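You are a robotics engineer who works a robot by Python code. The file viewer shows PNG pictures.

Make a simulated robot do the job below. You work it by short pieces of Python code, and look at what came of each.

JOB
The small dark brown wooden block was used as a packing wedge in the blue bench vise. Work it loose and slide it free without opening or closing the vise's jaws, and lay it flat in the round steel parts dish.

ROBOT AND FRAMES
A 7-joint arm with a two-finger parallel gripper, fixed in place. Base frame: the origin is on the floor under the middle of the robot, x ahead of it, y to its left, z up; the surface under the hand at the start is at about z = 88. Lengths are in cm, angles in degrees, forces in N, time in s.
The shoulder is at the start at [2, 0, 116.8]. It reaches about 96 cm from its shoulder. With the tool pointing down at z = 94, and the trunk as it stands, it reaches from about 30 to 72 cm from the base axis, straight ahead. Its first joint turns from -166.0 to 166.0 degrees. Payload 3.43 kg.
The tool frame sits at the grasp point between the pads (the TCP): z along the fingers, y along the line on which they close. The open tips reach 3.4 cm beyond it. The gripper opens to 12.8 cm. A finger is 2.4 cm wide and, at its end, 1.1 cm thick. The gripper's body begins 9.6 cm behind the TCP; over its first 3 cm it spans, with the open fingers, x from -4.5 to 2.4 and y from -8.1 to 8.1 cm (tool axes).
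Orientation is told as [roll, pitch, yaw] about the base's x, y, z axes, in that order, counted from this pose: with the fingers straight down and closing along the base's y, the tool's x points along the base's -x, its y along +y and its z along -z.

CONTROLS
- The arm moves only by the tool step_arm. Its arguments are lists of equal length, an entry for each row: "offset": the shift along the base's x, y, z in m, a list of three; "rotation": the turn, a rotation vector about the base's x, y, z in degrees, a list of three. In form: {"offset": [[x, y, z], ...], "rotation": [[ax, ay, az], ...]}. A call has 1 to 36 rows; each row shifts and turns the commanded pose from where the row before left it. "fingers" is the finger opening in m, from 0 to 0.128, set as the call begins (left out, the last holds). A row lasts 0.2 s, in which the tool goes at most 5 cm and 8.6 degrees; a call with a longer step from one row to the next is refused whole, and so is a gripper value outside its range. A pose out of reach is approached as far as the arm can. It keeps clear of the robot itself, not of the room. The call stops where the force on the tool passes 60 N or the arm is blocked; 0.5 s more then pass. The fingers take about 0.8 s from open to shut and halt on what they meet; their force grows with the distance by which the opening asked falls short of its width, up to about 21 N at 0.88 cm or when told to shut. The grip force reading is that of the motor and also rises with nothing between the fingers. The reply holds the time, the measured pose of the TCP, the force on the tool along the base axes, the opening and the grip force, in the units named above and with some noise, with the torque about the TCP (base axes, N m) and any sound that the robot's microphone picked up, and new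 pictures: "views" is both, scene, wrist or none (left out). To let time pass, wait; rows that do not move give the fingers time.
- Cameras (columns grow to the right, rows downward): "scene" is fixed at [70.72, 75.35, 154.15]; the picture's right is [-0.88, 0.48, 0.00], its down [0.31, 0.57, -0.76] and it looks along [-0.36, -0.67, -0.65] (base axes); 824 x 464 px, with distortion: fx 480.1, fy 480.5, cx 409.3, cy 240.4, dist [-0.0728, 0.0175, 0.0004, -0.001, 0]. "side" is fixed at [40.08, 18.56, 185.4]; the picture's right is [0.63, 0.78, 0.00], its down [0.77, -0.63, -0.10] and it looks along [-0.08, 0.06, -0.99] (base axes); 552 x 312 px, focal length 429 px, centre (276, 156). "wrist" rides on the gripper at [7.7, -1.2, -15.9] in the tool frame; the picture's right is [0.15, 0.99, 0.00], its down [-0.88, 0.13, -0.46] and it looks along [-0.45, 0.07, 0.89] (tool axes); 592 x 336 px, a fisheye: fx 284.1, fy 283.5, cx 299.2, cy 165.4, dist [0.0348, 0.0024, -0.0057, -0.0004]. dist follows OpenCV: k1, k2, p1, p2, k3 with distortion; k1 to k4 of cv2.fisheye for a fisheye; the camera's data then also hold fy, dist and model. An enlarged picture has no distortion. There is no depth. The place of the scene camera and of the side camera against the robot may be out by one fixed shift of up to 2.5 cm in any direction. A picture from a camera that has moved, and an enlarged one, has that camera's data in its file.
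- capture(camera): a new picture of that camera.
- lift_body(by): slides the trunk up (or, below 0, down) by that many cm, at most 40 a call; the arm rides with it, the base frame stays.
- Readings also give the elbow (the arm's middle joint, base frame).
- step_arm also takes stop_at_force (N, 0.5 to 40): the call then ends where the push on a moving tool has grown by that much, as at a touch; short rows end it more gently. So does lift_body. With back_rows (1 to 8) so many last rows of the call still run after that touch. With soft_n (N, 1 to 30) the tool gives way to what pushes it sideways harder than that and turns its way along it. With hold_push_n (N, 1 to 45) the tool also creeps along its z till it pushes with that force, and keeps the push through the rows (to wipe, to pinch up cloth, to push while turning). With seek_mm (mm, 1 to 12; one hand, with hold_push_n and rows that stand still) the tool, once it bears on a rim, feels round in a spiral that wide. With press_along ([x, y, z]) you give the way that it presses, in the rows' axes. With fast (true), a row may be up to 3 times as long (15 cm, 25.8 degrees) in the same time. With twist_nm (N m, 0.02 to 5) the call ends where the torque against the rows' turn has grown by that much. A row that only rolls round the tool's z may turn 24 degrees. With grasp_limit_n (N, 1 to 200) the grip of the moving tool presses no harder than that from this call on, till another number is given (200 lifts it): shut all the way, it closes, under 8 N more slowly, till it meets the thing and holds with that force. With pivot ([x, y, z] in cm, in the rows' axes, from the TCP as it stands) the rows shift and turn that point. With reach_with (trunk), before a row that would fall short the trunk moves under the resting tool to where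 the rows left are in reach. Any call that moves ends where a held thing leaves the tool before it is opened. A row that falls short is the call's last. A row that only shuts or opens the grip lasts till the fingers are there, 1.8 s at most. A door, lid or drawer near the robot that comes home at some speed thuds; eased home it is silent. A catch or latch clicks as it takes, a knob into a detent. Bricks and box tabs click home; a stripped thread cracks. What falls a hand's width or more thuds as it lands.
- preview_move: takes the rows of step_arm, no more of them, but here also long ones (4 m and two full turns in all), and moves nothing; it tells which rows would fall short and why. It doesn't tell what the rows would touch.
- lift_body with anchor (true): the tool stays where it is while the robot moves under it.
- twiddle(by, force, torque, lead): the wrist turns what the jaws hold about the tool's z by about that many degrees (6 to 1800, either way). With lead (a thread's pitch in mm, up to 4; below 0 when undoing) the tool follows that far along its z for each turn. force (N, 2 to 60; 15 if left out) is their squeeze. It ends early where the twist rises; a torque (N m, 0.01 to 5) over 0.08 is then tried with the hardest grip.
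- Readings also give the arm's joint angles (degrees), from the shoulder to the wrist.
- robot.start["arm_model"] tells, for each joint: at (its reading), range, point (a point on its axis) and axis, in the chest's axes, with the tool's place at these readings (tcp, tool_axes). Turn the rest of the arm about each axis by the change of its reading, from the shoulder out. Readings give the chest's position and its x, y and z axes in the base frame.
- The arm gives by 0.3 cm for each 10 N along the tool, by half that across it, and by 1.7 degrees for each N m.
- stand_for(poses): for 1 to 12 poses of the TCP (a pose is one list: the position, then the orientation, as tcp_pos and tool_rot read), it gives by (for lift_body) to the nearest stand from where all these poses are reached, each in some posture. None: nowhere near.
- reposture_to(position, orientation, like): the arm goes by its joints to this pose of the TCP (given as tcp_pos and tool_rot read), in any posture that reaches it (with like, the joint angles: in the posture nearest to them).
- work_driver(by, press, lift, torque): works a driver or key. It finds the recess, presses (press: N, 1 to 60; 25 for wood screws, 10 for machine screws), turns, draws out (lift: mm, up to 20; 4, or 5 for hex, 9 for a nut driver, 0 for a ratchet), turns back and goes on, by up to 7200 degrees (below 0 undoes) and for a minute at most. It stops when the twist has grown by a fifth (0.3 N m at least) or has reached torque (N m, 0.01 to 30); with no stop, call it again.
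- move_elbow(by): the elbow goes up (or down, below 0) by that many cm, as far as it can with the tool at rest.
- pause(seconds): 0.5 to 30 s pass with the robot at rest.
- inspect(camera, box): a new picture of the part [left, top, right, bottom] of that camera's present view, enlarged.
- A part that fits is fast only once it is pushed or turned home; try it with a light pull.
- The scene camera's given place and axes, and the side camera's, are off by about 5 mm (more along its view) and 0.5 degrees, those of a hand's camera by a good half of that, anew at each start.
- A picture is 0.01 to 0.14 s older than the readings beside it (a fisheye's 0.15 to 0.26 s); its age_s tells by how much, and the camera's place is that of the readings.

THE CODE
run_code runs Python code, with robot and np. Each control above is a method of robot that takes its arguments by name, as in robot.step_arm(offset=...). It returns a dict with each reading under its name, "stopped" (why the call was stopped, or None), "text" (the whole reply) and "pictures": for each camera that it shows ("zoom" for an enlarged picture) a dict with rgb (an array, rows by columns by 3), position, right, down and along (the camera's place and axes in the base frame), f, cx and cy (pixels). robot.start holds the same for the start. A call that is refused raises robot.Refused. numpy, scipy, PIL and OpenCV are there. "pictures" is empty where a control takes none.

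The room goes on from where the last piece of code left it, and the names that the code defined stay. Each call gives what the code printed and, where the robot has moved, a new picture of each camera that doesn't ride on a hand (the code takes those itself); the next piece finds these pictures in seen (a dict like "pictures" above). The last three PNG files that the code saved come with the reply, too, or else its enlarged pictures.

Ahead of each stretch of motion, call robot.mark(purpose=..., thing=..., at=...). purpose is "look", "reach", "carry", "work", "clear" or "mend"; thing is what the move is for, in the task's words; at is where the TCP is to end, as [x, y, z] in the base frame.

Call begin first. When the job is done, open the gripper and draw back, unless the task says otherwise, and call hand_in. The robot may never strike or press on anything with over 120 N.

Request:
begin()

```text
The code runs in /workdir/runs/start0.
t: 0.0
tcp_pos: [50.24, -4.29, 123.52]
tool_rot: [0.0, 0.0, 0.0]
force: [-0.5, 0.3, 0.2]
ft_torque: [0.01, -0.02, -0.02]
finger_gap: 12.81
grip_force: 0.0
joint angles: [6.3, 15.9, 1.6, 82.9, -0.4, 81.2, -4.7]
elbow: [15.27, -1.27, 150.38]
trunk travel left (down, up): [-23.2, 9.2]
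chest position: [-0.17, 0.09, 116.91]
chest axes: [[1.0, 0.0, 0.0], [0.0, 1.0, 0.0], [0.0, 0.0, 1.0]]
at 0 s; pictures: scene, side
```

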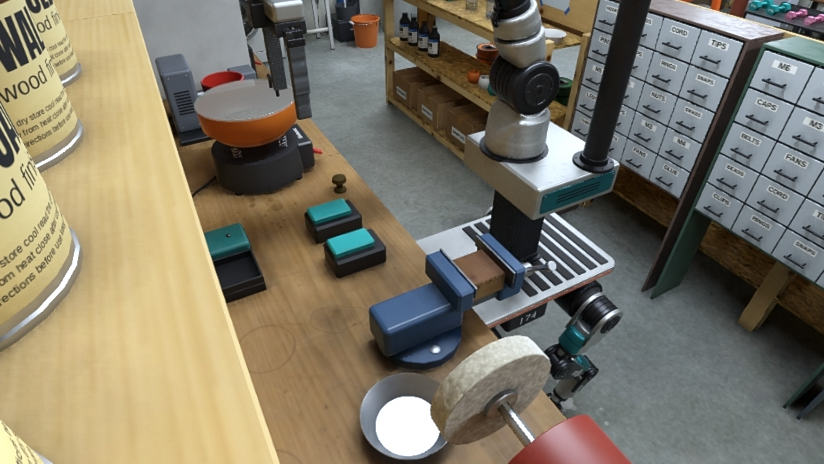

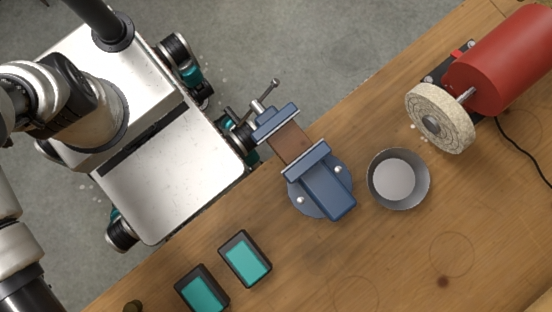

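```python
from PIL import Image
import cv2
print(robot.start.keys())
print(robot.start["arm_model"])
def save(p,n):
    Image.fromarray(np.asarray(p['rgb']).astype(np.uint8)).save(n)
a=robot.inspect(camera="scene",box=[410,215,570,325]); A=a['pictures']['zoom']; save(A,'a.png')
b=robot.inspect(camera="side",box=[230,80,360,190]); B=b['pictures']['zoom']; save(B,'b.png')
c=robot.capture(camera="wrist"); C=c['pictures']['wrist']; save(C,'c.png')
for P in (A,B,C): print({k:(v if k!='rgb' else v.shape) for k,v in P.items()})
```

```text
dict_keys(['stopped', 'text', 't', 'tcp_pos', 'tool_rot', 'force', 'ft_torque', 'finger_gap', 'grip_force', 'joint angles', 'elbow', 'trunk travel left (down, up)', 'chest position', 'chest axes', 'pictures', 'arm_model'])
{'at': [6.33, 15.85, 1.59, 82.93, -0.44, 81.22, -4.74], 'range': [[-164.0, 164.0], [-84.0, 118.0], [-147.0, 147.0], [2.0, 147.0], [-164.0, 164.0], [-115.0, 115.0], [-172.0, 172.0]], 'point': [[2.0, 0.0, -15.0], [2.0, 0.0, 0.0], [4.93, -0.33, 10.39], [15.23, -1.37, 33.65], [26.8, -2.35, 35.5], [50.24, -4.29, 31.86], [50.24, -4.29, 24.86]], 'axis': [[0.0, 0.0, -1.0], [0.1103, 0.9939, 0.0], [0.2715, -0.0301, 0.962], [0.0837, 0.9965, 0.0076], [0.9849, -0.0816, -0.1526], [0.0825, 0.9966, 0.0], [0.0, 0.0, -1.0]], 'slides': [False, False, False, False, False, False, False], 'tcp': [50.24, -4.29, 6.76], 'tool_axes': [[-1.0, 0.0, 0.0], [0.0, 1.0, 0.0], [0.0, 0.0, -1.0]]}
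{'position': array([ 70.72,  75.35, 154.15]), 'right': array([-0.88  ,  0.4751,  0.    ]), 'down': array([ 0.308 ,  0.5704, -0.7614]), 'along': array([-0.3617, -0.67  , -0.6483]), 'f': 1989.3, 'cx': 73.6, 'cy': 106.0, 'age_s': 0.055, 'rgb': (460, 824, 3)}
{'position': array([ 40.08,  18.56, 185.4 ]), 'right': array([0.6317, 0.7752, 0.    ]), 'down': array([ 0.7712, -0.6284, -0.1014]), 'along': array([-0.0786,  0.064 , -0.9948]), 'f': 1215.7, 'cx': 222.1, 'cy': 215.6, 'age_s': 0.081, 'rgb': (312, 552, 3)}
{'position': array([ 42.51,  -5.46, 139.34]), 'right': array([-1.472e-01,  9.891e-01,  3.000e-04]), 'down': array([0.8809, 0.1311, 0.4546]), 'along': array([ 0.4497,  0.0672, -0.8906]), 'f': 284.1, 'cx': 299.2, 'cy': 165.4, 'fy': 283.5, 'dist': array([ 0.0348,  0.0024, -0.0057, -0.0004]), 'model': 'fisheye', 'age_s': 0.191, 'rgb': (336, 592, 3)}
at 0 s; pictures: a.png, b.png, c.png
```

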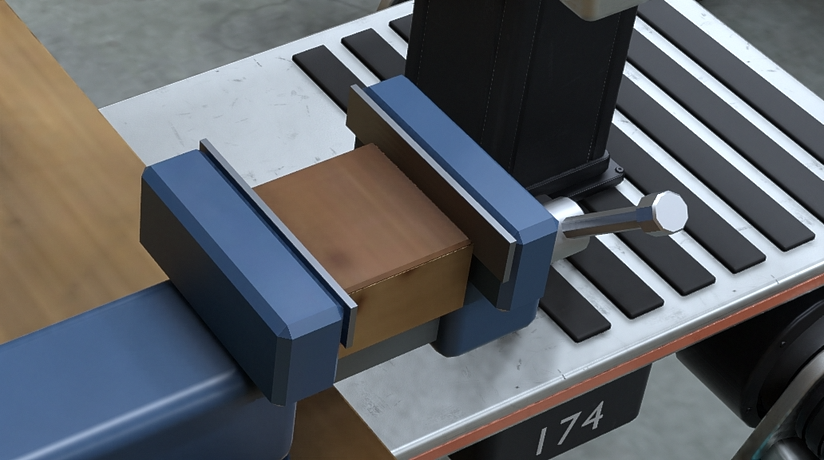

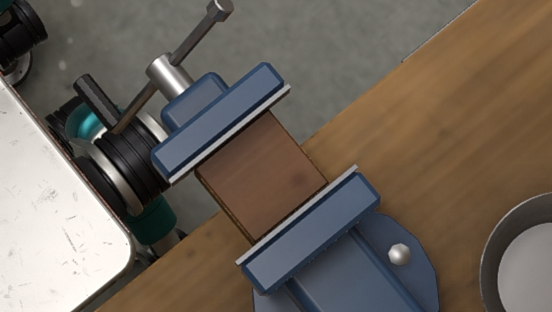

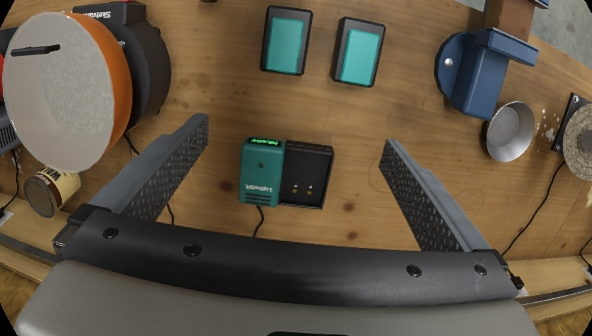

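```python
a=robot.inspect(camera="scene",box=[420,230,540,310]); A2=a['pictures']['zoom']; 
b=robot.inspect(camera="side",box=[245,100,335,180]); B2=b['pictures']['zoom']; 
c=robot.inspect(camera="wrist",box=[430,0,570,120]); C2=c['pictures']['zoom']; 
def save2(p,n,s=2):
    im=Image.fromarray(np.asarray(p['rgb']).astype(np.uint8)); im.resize((im.width*s,im.height*s),Image.LANCZOS).save(n)
save2(A2,'a.png');save2(B2,'b.png',3);save2(C2,'c.png')
for P in (A2,B2,C2): print({k:(v if k!='rgb' else v.shape) for k,v in P.items()})
```

```text
{'position': array([ 70.72,  75.35, 154.15]), 'right': array([-0.88  ,  0.4751,  0.    ]), 'down': array([ 0.308 ,  0.5704, -0.7614]), 'along': array([-0.3617, -0.67  , -0.6483]), 'f': 2743.6, 'cx': 5.0, 'cy': 59.5, 'age_s': 0.055, 'rgb': (460, 824, 3)}
{'position': array([ 40.08,  18.56, 185.4 ]), 'right': array([0.6317, 0.7752, 0.    ]), 'down': array([ 0.7712, -0.6284, -0.1014]), 'along': array([-0.0786,  0.064 , -0.9948]), 'f': 1671.6, 'cx': 221.4, 'cy': 218.4, 'age_s': 0.081, 'rgb': (312, 552, 3)}
{'position': array([ 42.51,  -5.46, 139.34]), 'right': array([-1.472e-01,  9.891e-01,  3.000e-04]), 'down': array([0.8809, 0.1311, 0.4546]), 'along': array([ 0.4497,  0.0672, -0.8906]), 'f': 536.9, 'cx': -266.5, 'cy': 604.8, 'age_s': 0.191, 'rgb': (592, 592, 3)}
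at 0 s; pictures: a.png, b.png, c.png
```

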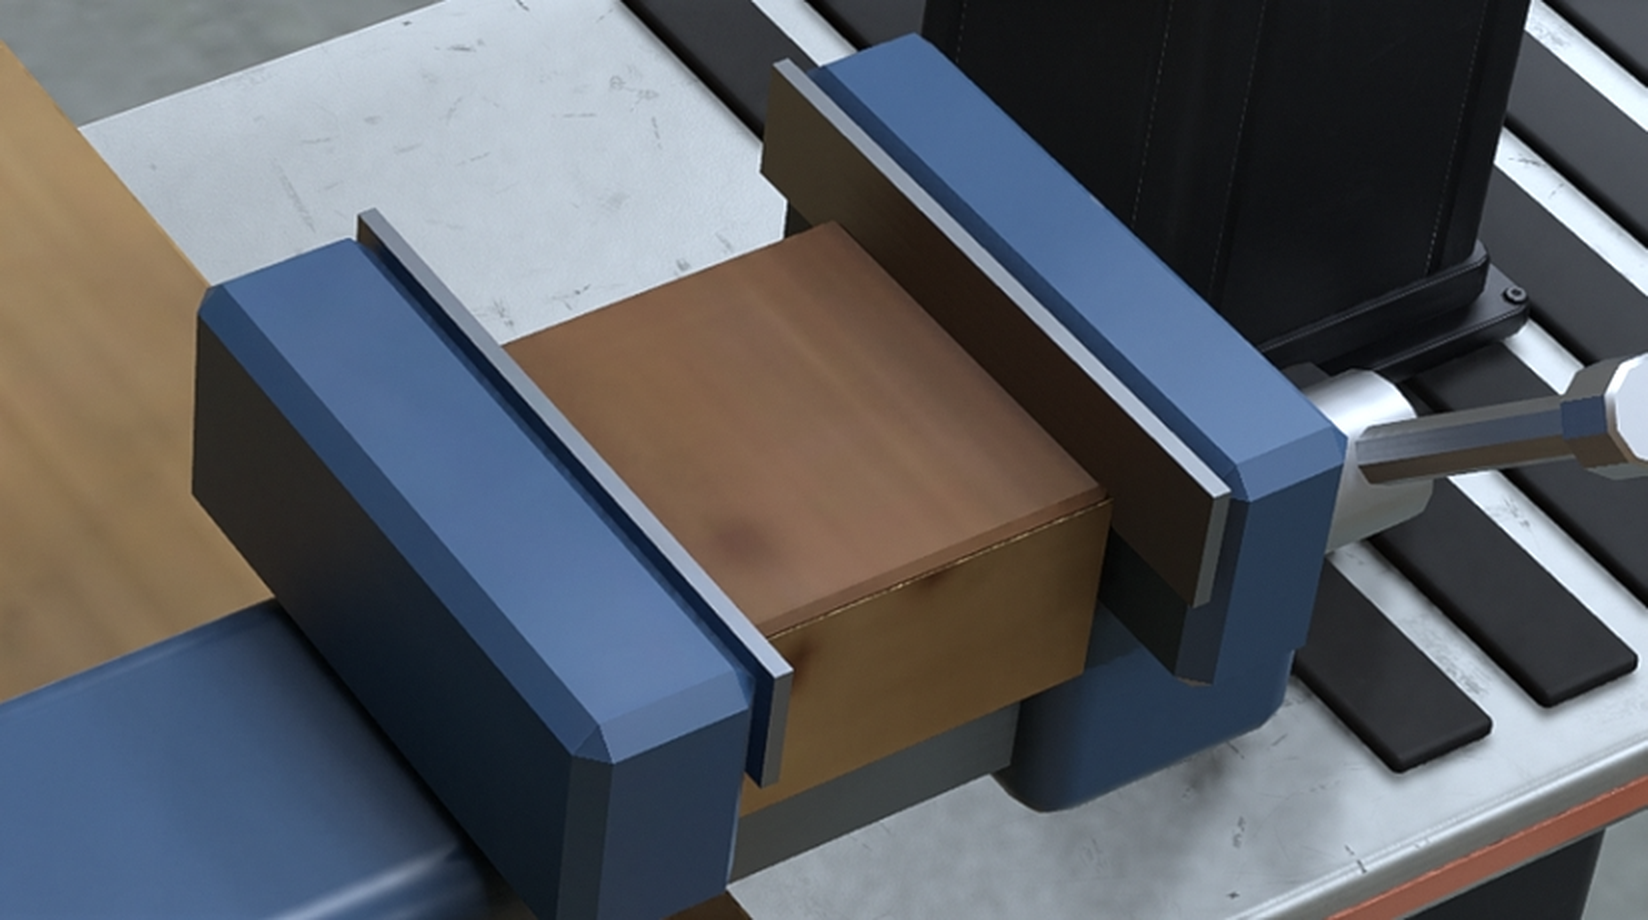

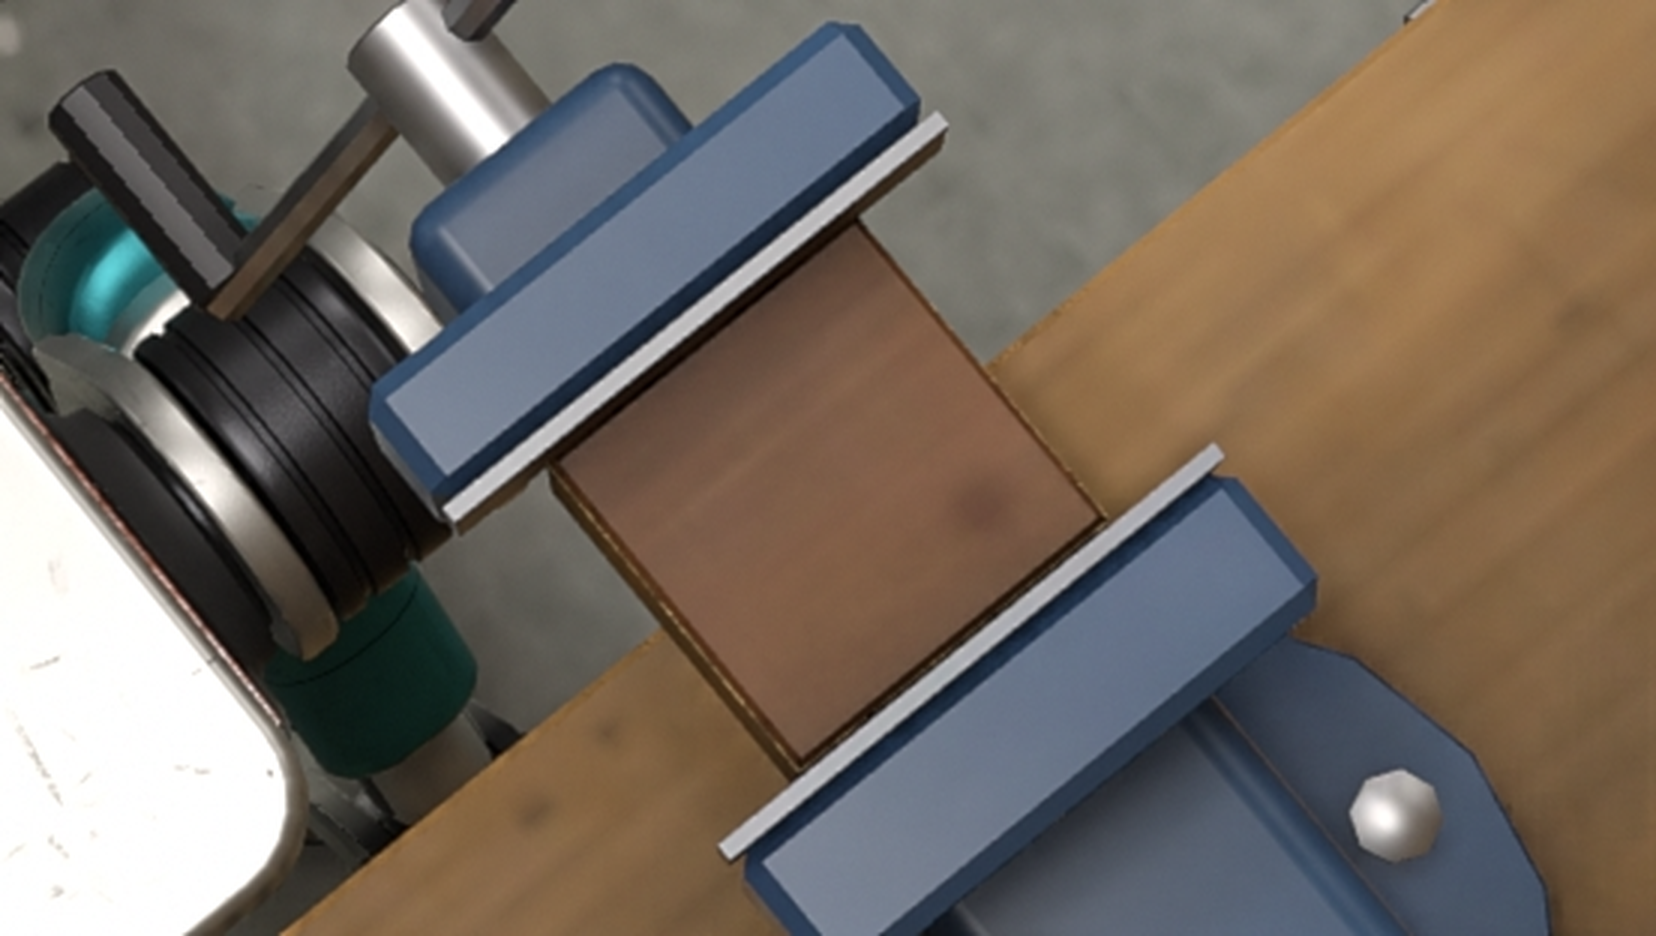

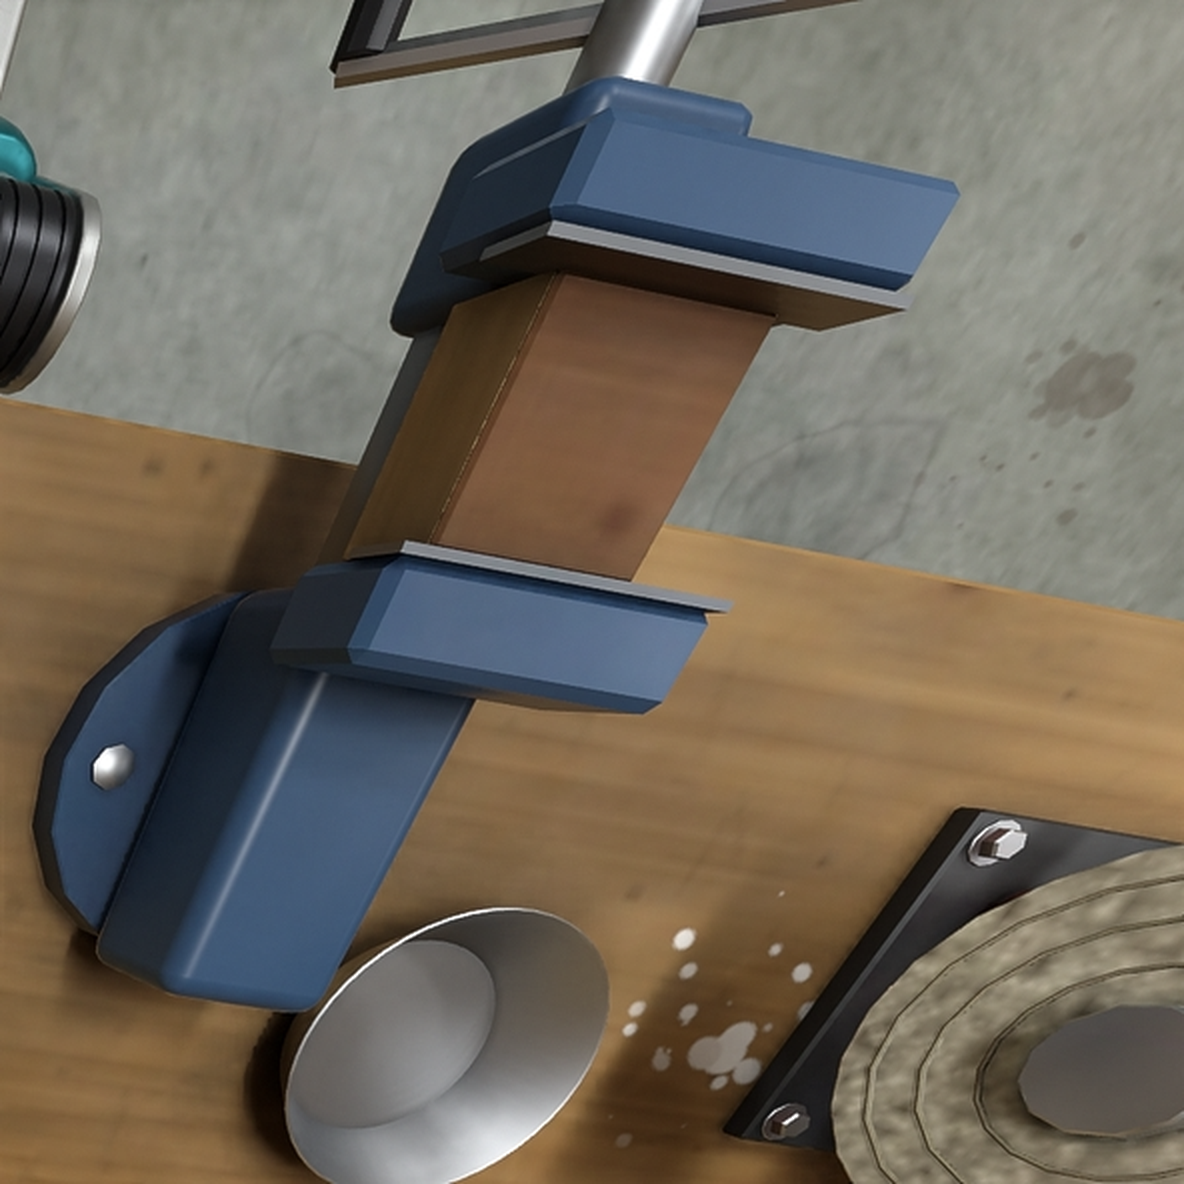

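```python
def ray(P,u,v,s=1):
    u=(u+0.5)/s-0.5; v=(v+0.5)/s-0.5
    d=P['along']+P['right']*(u-P['cx'])/P['f']+P['down']*(v-P['cy'])/P.get('fy',P['f'])
    return np.array(P['position'],float),d/np.linalg.norm(d)
def tri(rs):
    M=np.zeros((3,3));b=np.zeros(3)
    for o,d in rs:
        Q=np.eye(3)-np.outer(d,d);M+=Q;b+=Q@o
    x=np.linalg.solve(M,b)
    return x,[round(float(np.linalg.norm(np.cross(x-o,d))),2) for o,d in rs]
def atz(r,z):
    o,d=r;return o+d*(z-o[2])/d[2]
np.set_printoptions(precision=2,suppress=True)
pts={'n-':((775,64),(452,521),(547,235)),'n+':((1214,497),(948,126),(903,308)),
'f-':((375,208),(719,847),(405,541)),'f+':((793,670),(1213,443),(733,602)),
'b--':((833,222),(560,465),(565,275)),'b-+':((1100,485),(856,226),(775,316))}
for k,(p,q,w) in pts.items():
    r=[ray(A2,*p,2),ray(B2,*q,3),ray(C2,*w,2)]
    print(k,'all',*tri(r),'| fixed',*tri(r[:2]),'| sc+wr',*tri([r[0],r[2]]),'| side+wr',*tri(r[1:]))
from scipy.optimize import least_squares
def res(s):
    out=[]
    for k,(p,q,w) in pts.items():
        r=[ray(A2,*p,2),ray(B2,*q,3),ray(C2,*w,2)]
        r=[(r[0][0]+s,r[0][1]),(r[1][0]+s,r[1][1]),r[2]]
        x,_=tri(r)
        for o,d in r: out+=list(np.cross(x-o,d))
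    return np.array(out+list(s*0.05))
s=least_squares(res,np.zeros(3));print(s.x,s.cost)
a=robot.inspect(camera="scene",box=[340,355,480,464]); A3=a['pictures']['zoom']; 
b=robot.inspect(camera="side",box=[350,130,450,225]); B3=b['pictures']['zoom']; 
a=robot.inspect(camera="scene",box=[220,0,360,135]); A4=a['pictures']['zoom']; 
save2(A3,'a.png');save2(B3,'b.png',3);save2(A4,'c.png')
```

```text
n- all [28.49 22.91 99.51] [0.54, 0.69, 1.13] | fixed [28.94 22.83 99.03] [0.17, 0.17] | sc+wr [28.06 23.02 99.37] [0.8, 0.8] | side+wr [ 28.64  22.37 101.15] [0.76, 0.76]
n+ all [28.52 33.96 99.58] [0.53, 0.72, 1.16] | fixed [29.01 33.93 99.14] [0.19, 0.19] | sc+wr [28.08 34.09 99.46] [0.81, 0.81] | side+wr [ 28.63  33.27 101.02] [0.81, 0.81]
f- all [35.82 22.96 99.49] [0.47, 0.65, 1.04] | fixed [36.26 22.83 99.09] [0.17, 0.17] | sc+wr [35.47 23.1  99.37] [0.73, 0.73] | side+wr [ 35.77  22.5  100.9 ] [0.73, 0.73]
f+ all [35.83 34.04 99.64] [0.49, 0.64, 1.04] | fixed [36.25 33.92 99.16] [0.17, 0.17] | sc+wr [35.51 34.24 99.56] [0.74, 0.74] | side+wr [ 35.77  33.38 100.98] [0.71, 0.71]
b-- all [28.7  25.08 97.99] [0.55, 0.7, 1.17] | fixed [29.18 25.01 97.52] [0.17, 0.17] | sc+wr [28.27 25.19 97.85] [0.82, 0.82] | side+wr [28.84 24.51 99.64] [0.79, 0.79]
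b-+ all [28.69 31.83 98.07] [0.53, 0.73, 1.17] | fixed [29.18 31.79 97.62] [0.19, 0.19] | sc+wr [28.24 31.96 97.93] [0.82, 0.82] | side+wr [28.8  31.15 99.59] [0.81, 0.81]
[-1.34 -0.2   1.36] 0.19624535795374587
at 0 s; pictures: a.png, b.png, c.png
```

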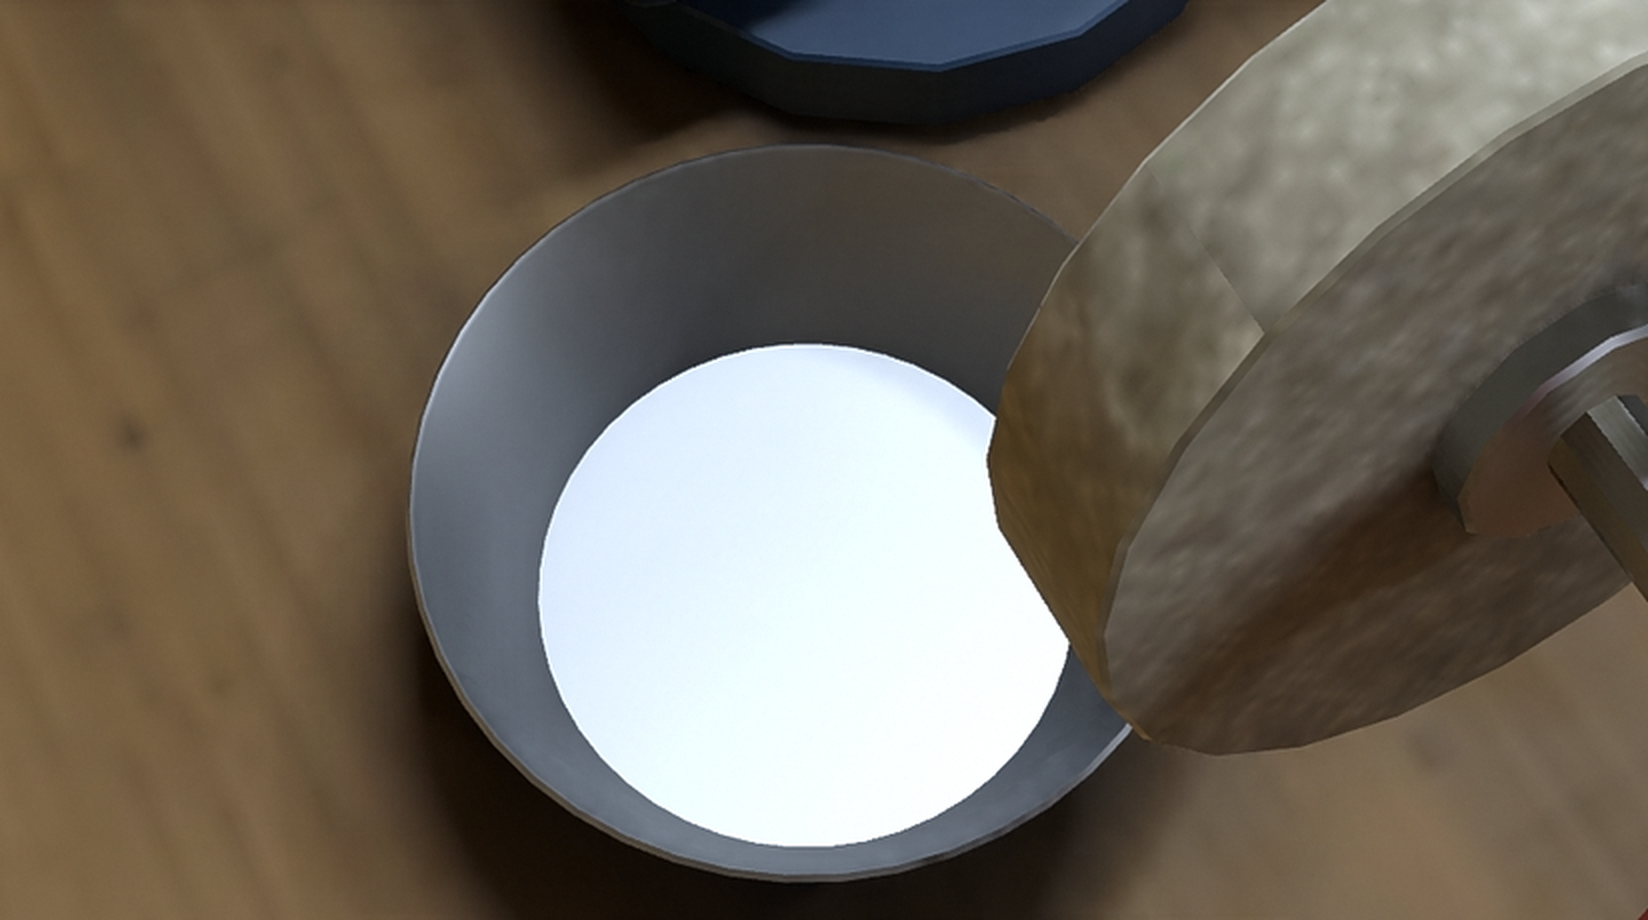

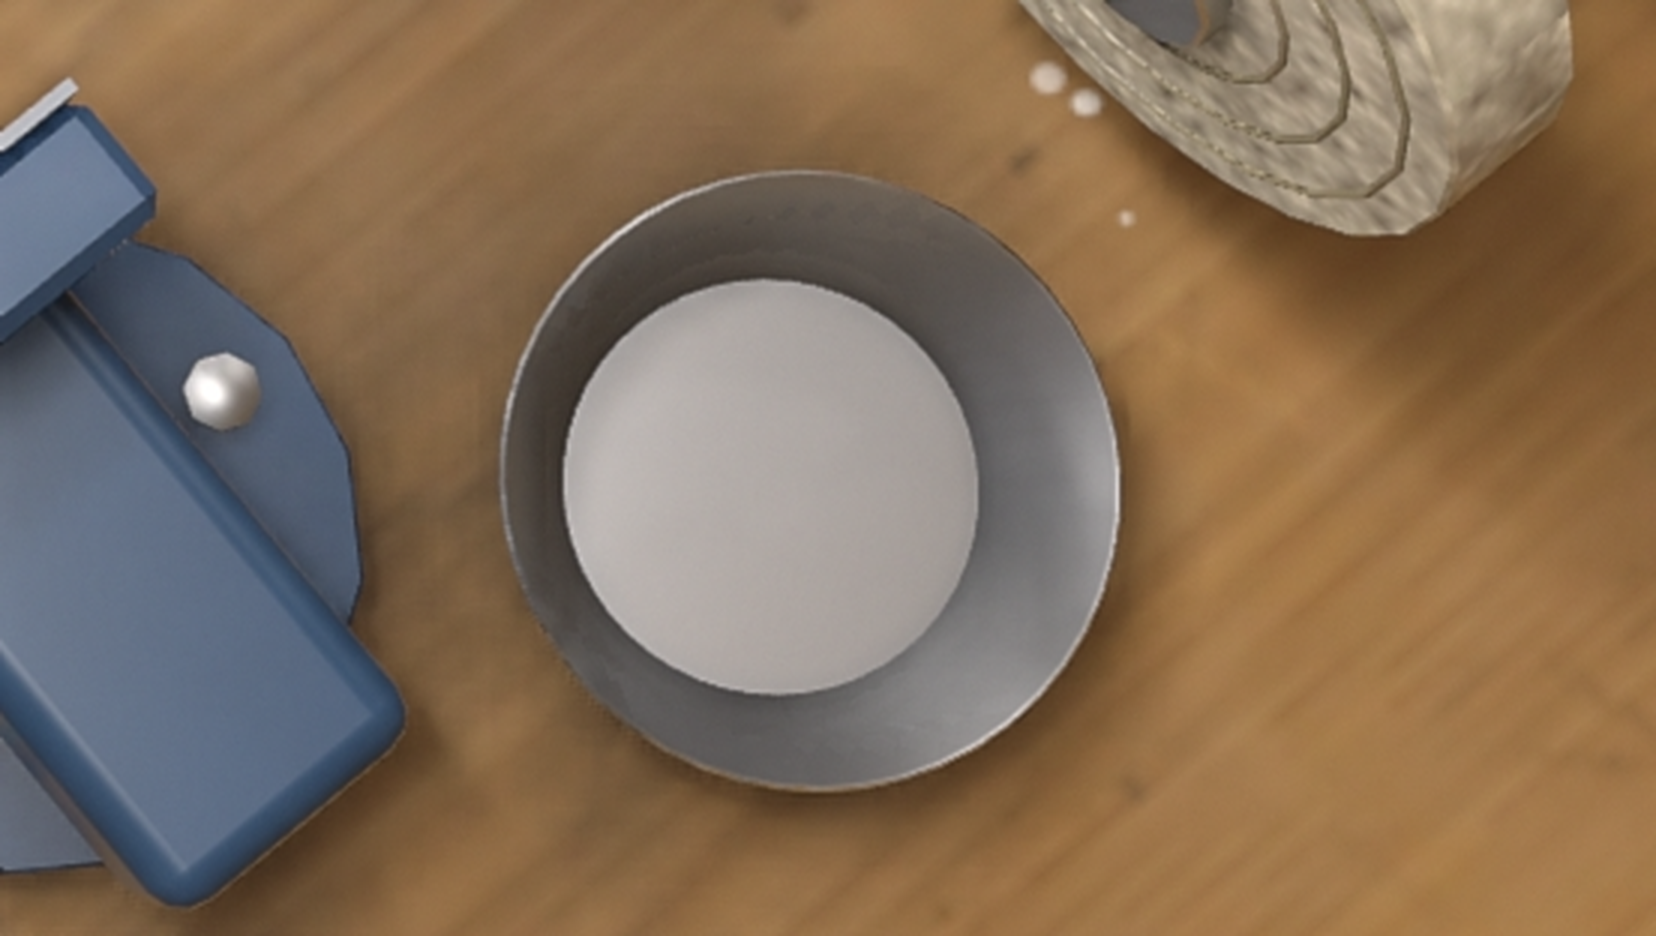

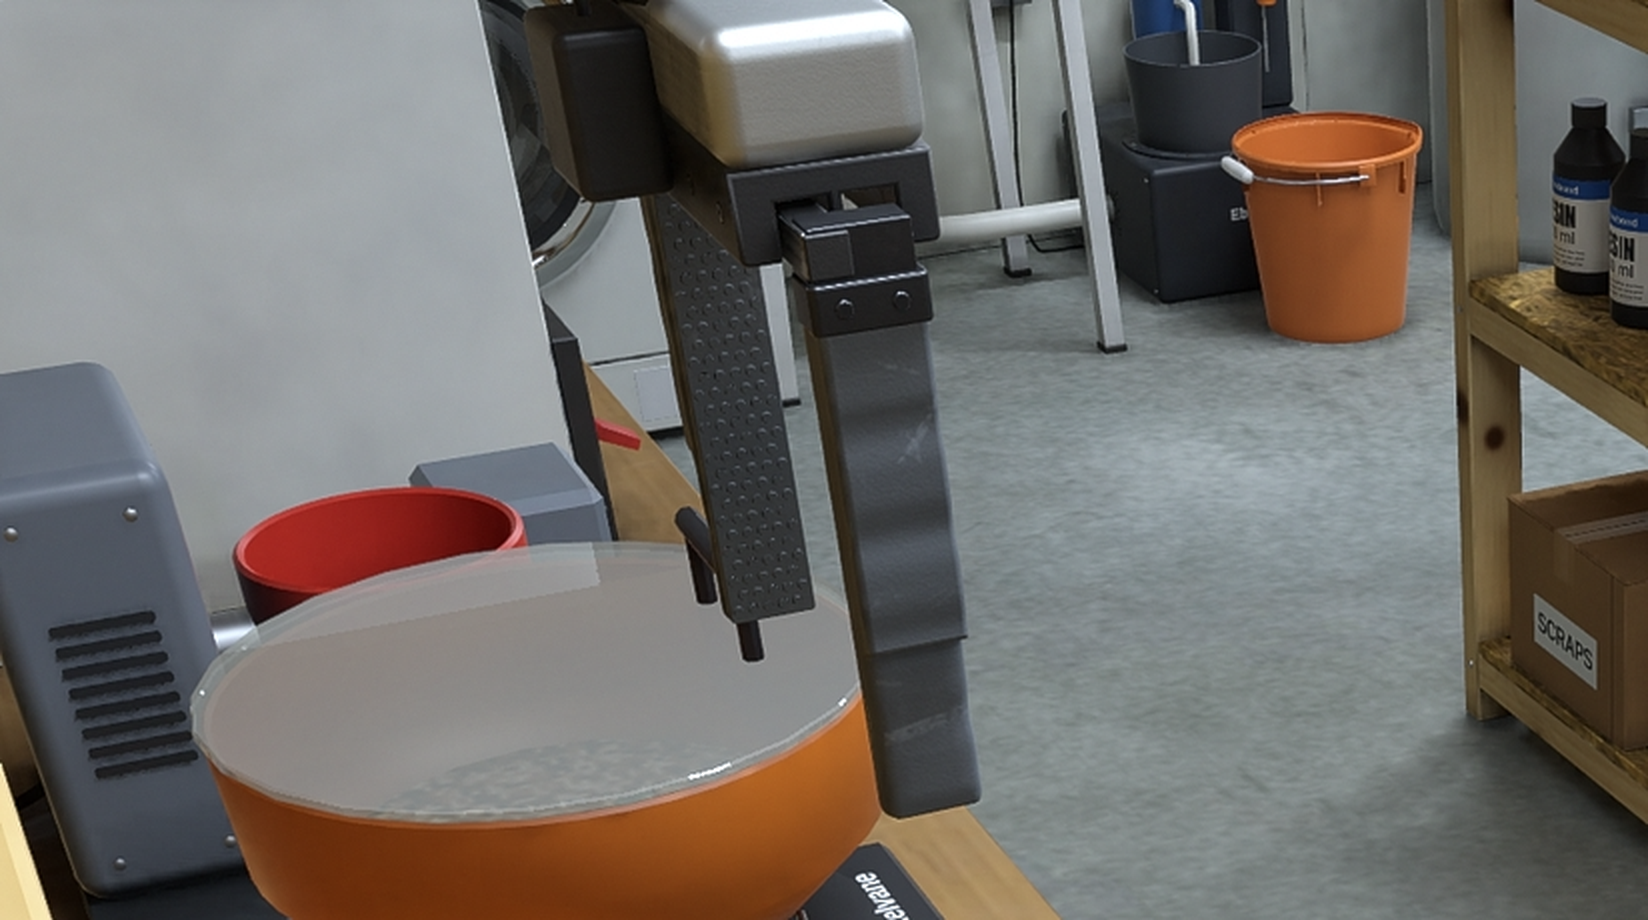

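```python
tips=[((774,616),np.array([50.24,-4.29-6.4,120.12])),((935,810),np.array([50.24,-4.29+7.5,120.12]))]
for p,X in tips:
    o,d=ray(A4,*p,2); e=(X-o)-d*((X-o)@d); print('perp shift',e,d)
def res2(s):
    out=list(res(s))
    for p,X in tips:
        o,d=ray(A4,*p,2); out+=list(1.5*np.cross(X-o-s,d))
    return np.array(out)
S=least_squares(res2,np.zeros(3)).x;print(S)
def R_(P,u,v,s): 
    o,d=ray(P,u,v,s);return o+S,d
for k,(p,q,w) in pts.items():
    print(k,*tri([R_(A2,*p,2),R_(B2,*q,3),ray(C2,*w,2)]))
# dish
print('dish floor',*tri([R_(A3,806,594,2),R_(B3,771,486,3)]))
print('dish rim',*tri([R_(A3,812,505,2),R_(B3,810,481,3)]))
# bench spots
print('spot',*tri([R_(B3,1126,218,3),ray(C2,624,1140,2)]))
```

```text
perp shift [-1.09 -0.38  1.52] [-0.2  -0.9  -0.38]
perp shift [-1.13 -0.38  1.38] [-0.24 -0.87 -0.43]
[-1.19 -0.35  1.49]
n- [ 27.75  22.51 100.6 ] [0.15, 0.2, 0.06]
n+ [ 27.75  33.55 100.57] [0.16, 0.22, 0.09]
f- [ 35.06  22.5  100.63] [0.14, 0.2, 0.06]
f+ [ 35.04  33.57 100.66] [0.15, 0.18, 0.03]
b-- [27.96 24.68 99.07] [0.14, 0.21, 0.09]
b-+ [27.92 31.42 99.08] [0.15, 0.23, 0.1]
dish floor [52.41 42.52 87.37] [0.15, 0.15]
dish rim [52.39 42.55 90.52] [0.23, 0.23]
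spot [53.23 51.01 93.13] [1.0, 1.0]
at 0 s; pictures: none, as the robot has not moved
```

```python
def proj(P,X,shift=S,s=1):
    q=np.asarray(X,float)-(P['position']+shift)
    z=q@P['along'];u=P['cx']+P['f']*(q@P['right'])/z;v=P['cy']+P.get('fy',P['f'])*(q@P['down'])/z
    return np.stack([(u+.5)*s-.5,(v+.5)*s-.5],-1)
def fitc(rays,x0):
    def f(p): return [np.linalg.norm(atz(r,p[2])[:2]-p[:2])-p[3] for r in rays]
    r=least_squares(f,x0);return r.x,np.abs(r.fun).max()
fl=[R_(A3,*p,2) for p in [(806,343),(538,595),(806,847),(1068,645),(995,415)]]+[R_(B3,*p,3) for p in [(771,279),(563,480),(979,490),(775,694)]]
rim=[R_(A3,*p,2) for p in [(815,144),(408,510),(810,881),(1130,730),(1075,240)]]+[R_(B3,*p,3) for p in [(805,170),(501,470),(1120,480),(815,791)]]
print(fitc(fl,[52,42,88,4]),fitc(rim,[52,42,91,7]))
flw=[ray(C2,*p,2) for p in [(435,940),(495,1003),(335,1127)]]
rimw=[ray(C2,*p,2) for p in [(510,908),(609,1000),(285,1095)]]
print(fitc(fl+flw,[52,42,88,4]),fitc(rim+rimw,[52,42,91,7]))
for p in [(560,465),(856,226),(1096,516),(802,762)]: print('top',atz(R_(B2,*p,3),99.07))
for p in [(551,468),(861,218),(1107,518),(800,772)]: print('outer',atz(R_(B2,*p,3),98.9))
def aty(r,y): o,d=r;return o+d*(y-o[1])/d[1]
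for p in [(1110,497),(1084,673),(745,815),(770,640)]: print('face+y',aty(R_(A2,*p,2),31.6))
for p in [(555,275),(455,305),(347,555)]: print('face-y',aty(ray(C2,*p,2),24.5))
print('plate bottom',aty(R_(A2,1195,605,2),33.55))
print('spots',*tri([R_(B3,1048,78,3),ray(C2,715,1053,2)]),*tri([R_(B3,1086,102,3),ray(C2,747,1070,2)]))
a=robot.inspect(camera="scene",box=[415,320,635,464]); A5=a['pictures']['zoom']; 
b=robot.inspect(camera="side",box=[380,30,520,170]); B5=b['pictures']['zoom']; 
c=robot.inspect(camera="wrist",box=[470,80,592,190]); C5=c['pictures']['zoom']; 
save2(A5,'a.png');save2(B5,'b.png',3);save2(C5,'c.png')
print(robot.stand_for(poses=[[31.4,28,100,0,0,0],[31.4,28,112,0,0,0],[52.4,42.5,92,0,0,0]]))
print(robot.preview_move(offset=[[-.188,.323,-.13],[0,0,-.105],[0,0,.1],[.21,.145,0],[0,0,-.18]],rotation=[[0,0,0]]*5)['text'])
```

```text
(array([52.35, 42.45, 87.68,  4.9 ]), np.float64(0.18100695128012756)) (array([52.34, 42.44, 91.02,  7.06]), np.float64(0.16421440495572792))
(array([52.33, 42.46, 87.69,  4.9 ]), np.float64(0.20462868383866528)) (array([52.33, 42.47, 91.07,  7.06]), np.float64(0.19212624793639055))
top [28.14 24.56 99.07]
top [28.14 31.34 99.07]
top [34.83 31.33 99.07]
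top [34.92 24.54 99.07]
outer [28.06 24.42 98.9 ]
outer [28.06 31.52 98.9 ]
outer [34.97 31.48 98.9 ]
outer [35.02 24.42 98.9 ]
face+y [27.65 31.6  98.86]
face+y [27.53 31.6  95.07]
face+y [33.74 31.6  95.12]
face+y [33.69 31.6  98.8 ]
face-y [27.87 24.5  98.98]
face-y [27.7 24.5 95.3]
face-y [34.68 24.5  95.46]
plate bottom [27.48 33.55 98.26]
spots [49.17 51.61 93.71] [0.48, 0.48] [49.65 51.27 95.48] [0.22, 0.22]
{'stopped': None, 'text': 'by: 0.0', 'by': 0.0, 'pictures': {}}
every row is in reach
at 0 s; pictures: scene, side, a.png, b.png, c.png
```

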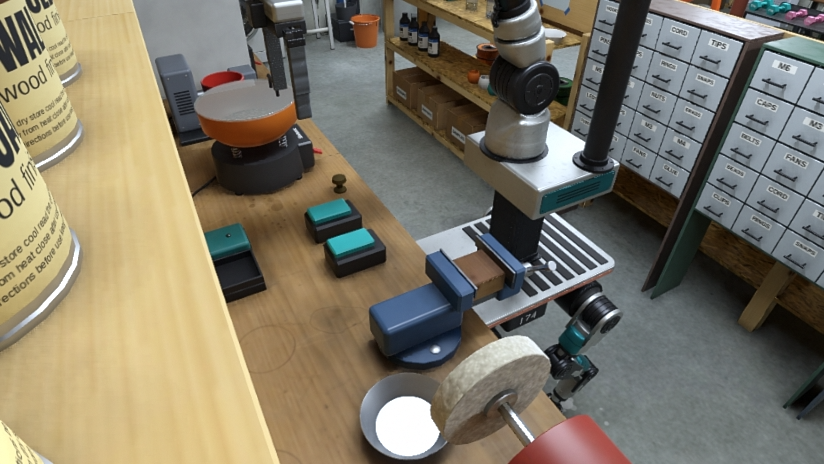

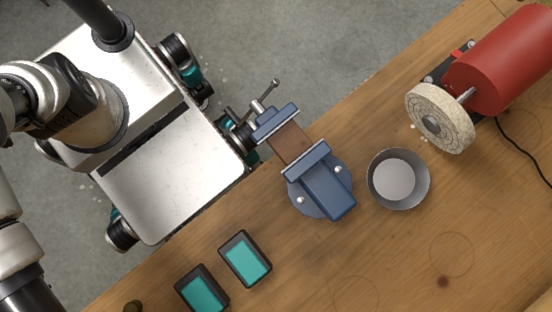

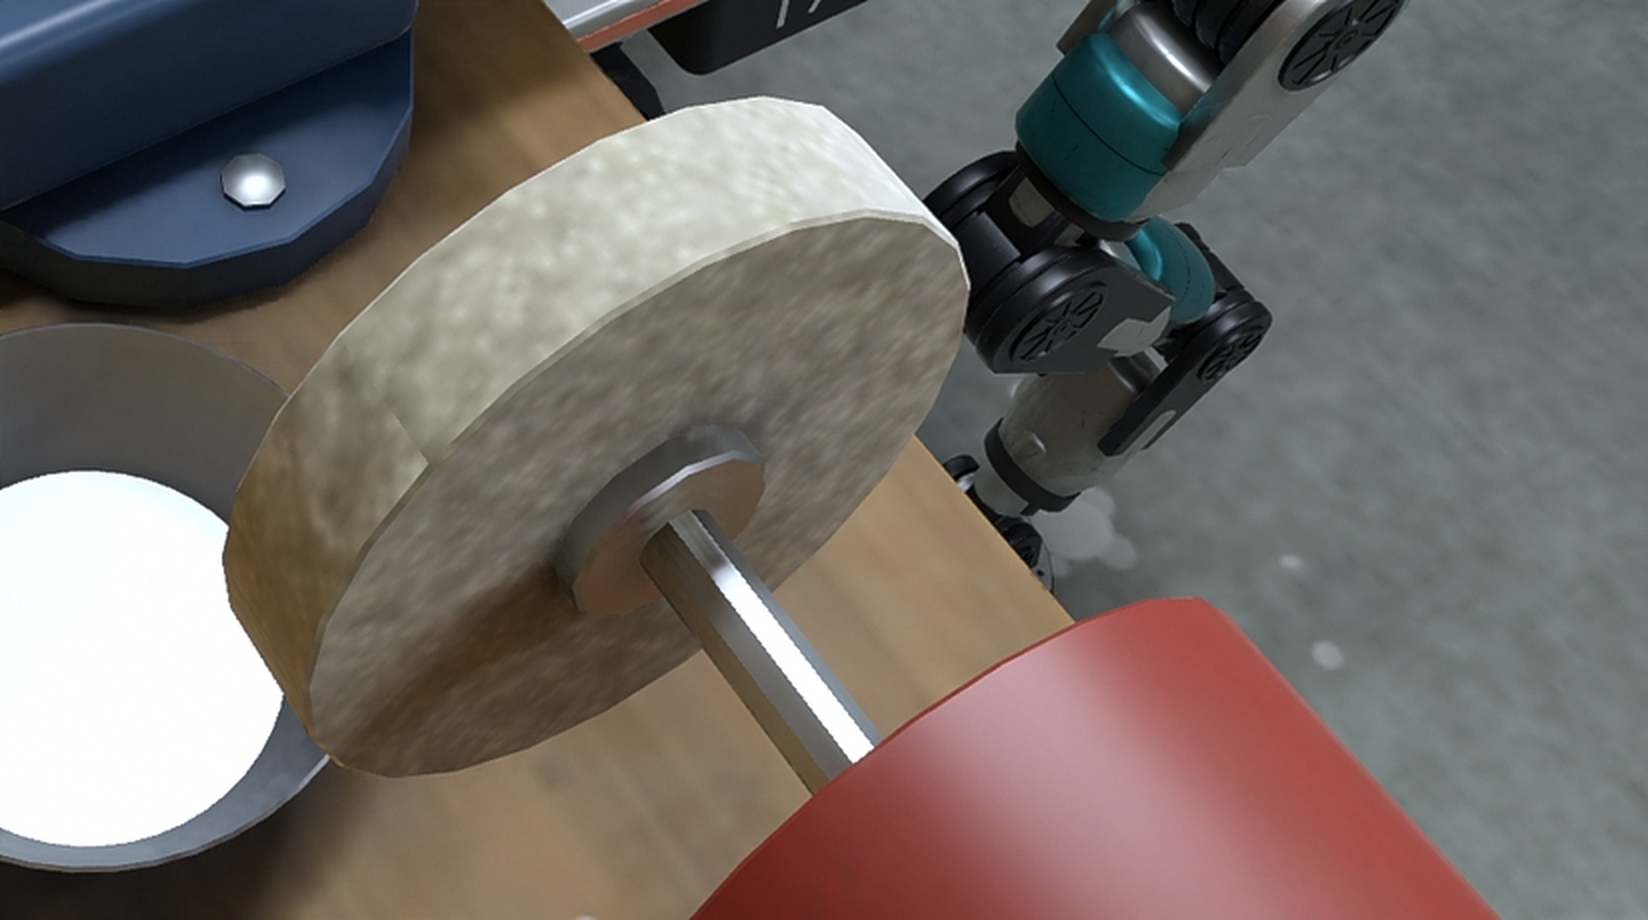

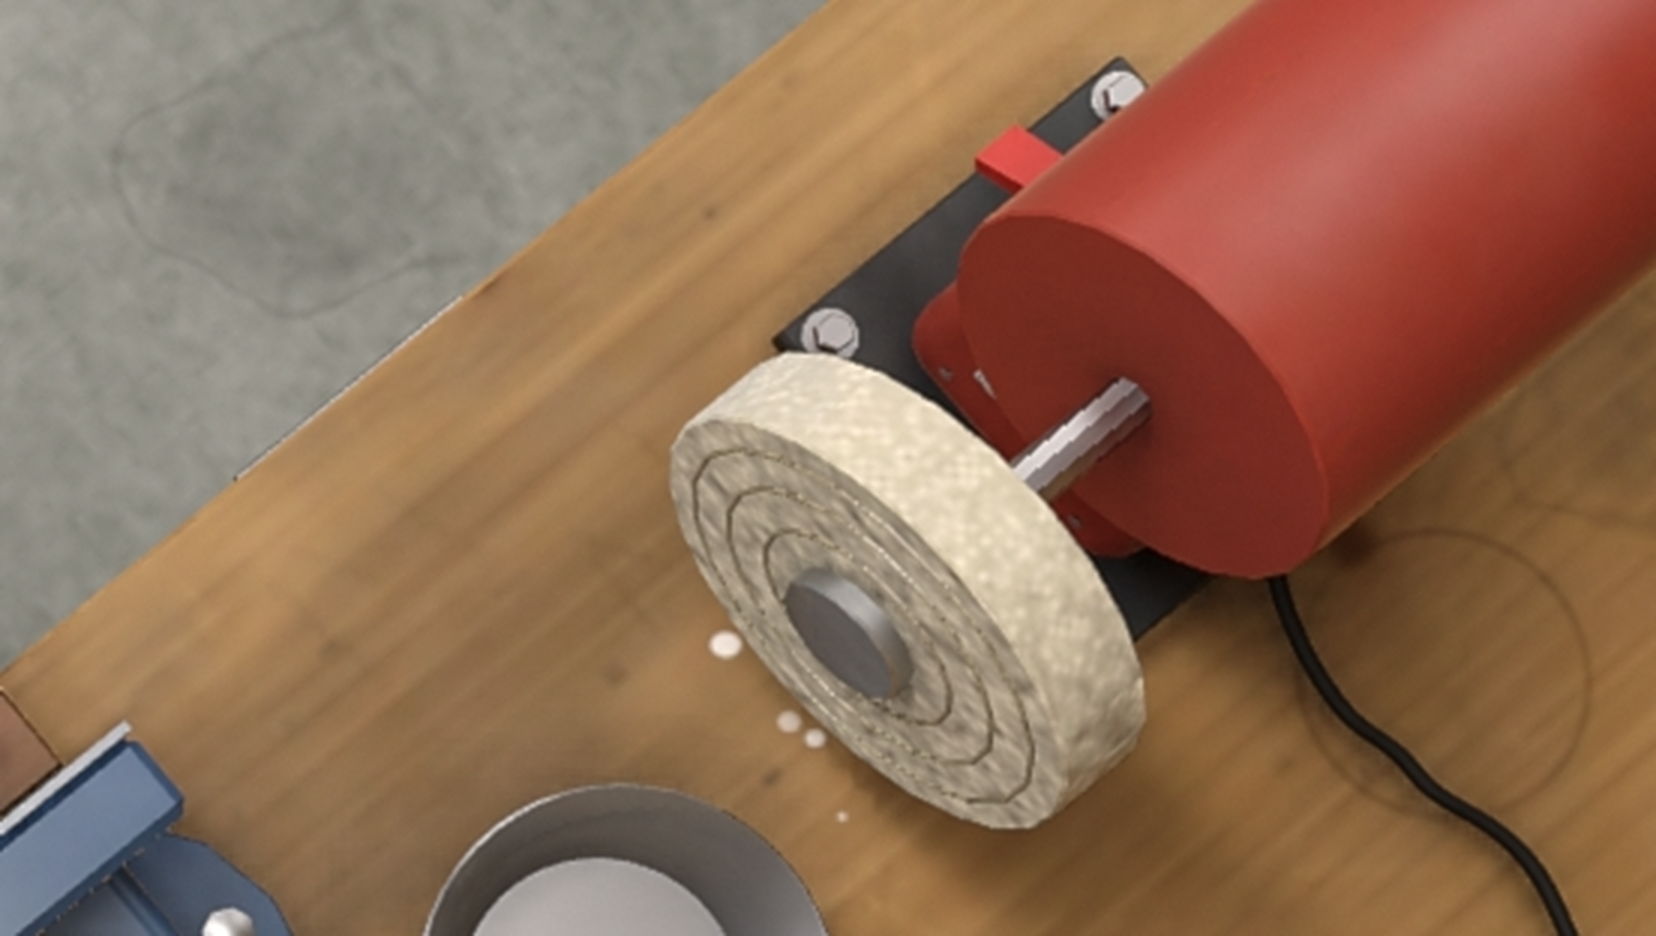

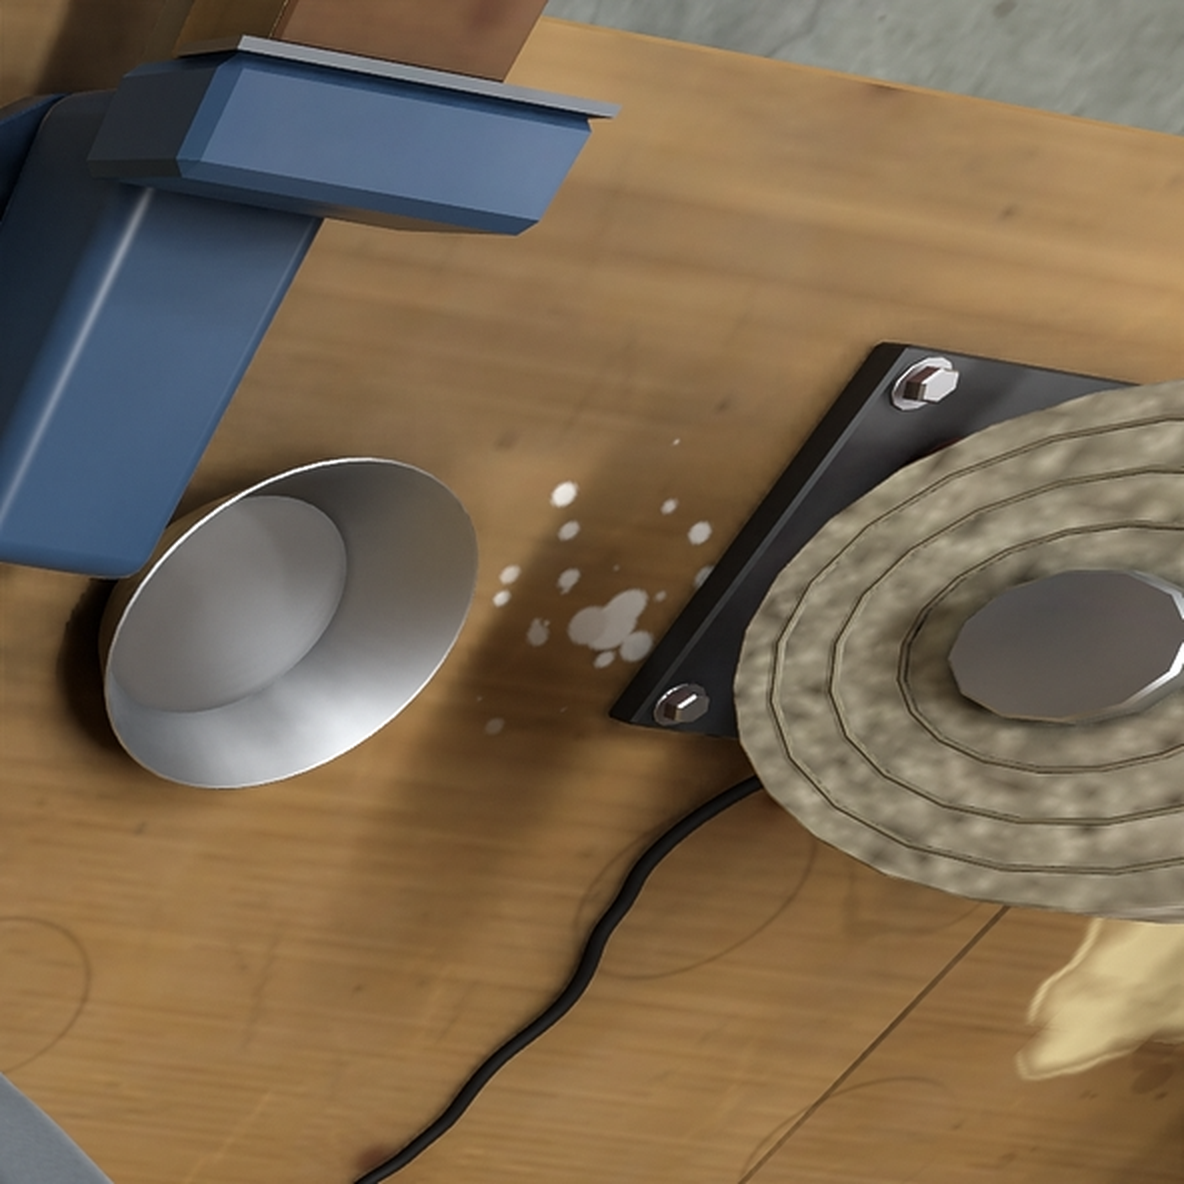

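```python
print('hub',*tri([R_(B5,838,640,3),ray(C5,1065,645,2)]))
print('spot',*tri([R_(B5,725,644,3),ray(C5,564,493,2)]),*tri([R_(B5,815,738,3),ray(C5,501,598,2)]))
print('bolt',*tri([R_(B5,830,333,3),ray(C5,935,383,2)]))
print('vise bolt',*tri([R_(B3,222,391,3),R_(A5,253,181,2)]))
# wheel -y face circle
wr=[R_(B5,*p,3) for p in [(700,420),(670,470),(770,672),(900,783),(1030,828),(1058,770),(950,570),(800,445)]]+[R_(A5,*p,2) for p in [(763,97),(510,190),(340,335),(223,560),(640,122)]]+[ray(C5,*p,2) for p in [(735,690),(760,590),(900,465),(820,838),(1000,903)]]
def f(p):
    return [np.linalg.norm(aty(r,p[1])[[0,2]]-p[[0,2]])-p[3] for r in wr]
r=least_squares(f,[48,52,105,7.5]);print(r.x,r.fun)
print('vise rear',atz(R_(B3,400,720,3),95),atz(R_(B3,185,905,3),95))
print(robot.preview_move(offset=[[-.188,.323,-.13],[0,0,-.108],[0,0,.1],[.21,.145,0],[0,0,-.18]],rotation=[[0,0,0]]*3+[[0,0,45],[0,0,0]])['text'])
c=robot.inspect(camera="scene",box=[445,250,525,300]); save2(c['pictures']['zoom'],'a.png')
c=robot.inspect(camera="scene",box=[200,0,380,60]); save2(c['pictures']['zoom'],'b.png')
```

```text
hub [ 46.42  49.88 105.91] [0.09, 0.09]
spot [45.7  53.83 87.72] [0.12, 0.12] [50.21 54.09 87.72] [0.11, 0.11]
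bolt [39.63 63.23 89.45] [0.11, 0.11]
vise bolt [42.44 33.58 89.63] [0.15, 0.15]
[ 46.39  50.57 105.72   7.41] [-0.05 -0.19  0.09 -0.07  0.24  0.07 -0.04 -0.04  0.17 -0.03 -0.19 -0.15
  0.09 -0.12  0.11  0.12 -0.06  0.06]
vise rear [50.26 31.06 95.  ] [50.36 24.91 95.  ]
every row is in reach
at 0 s; pictures: scene, side, a.png, b.png
```

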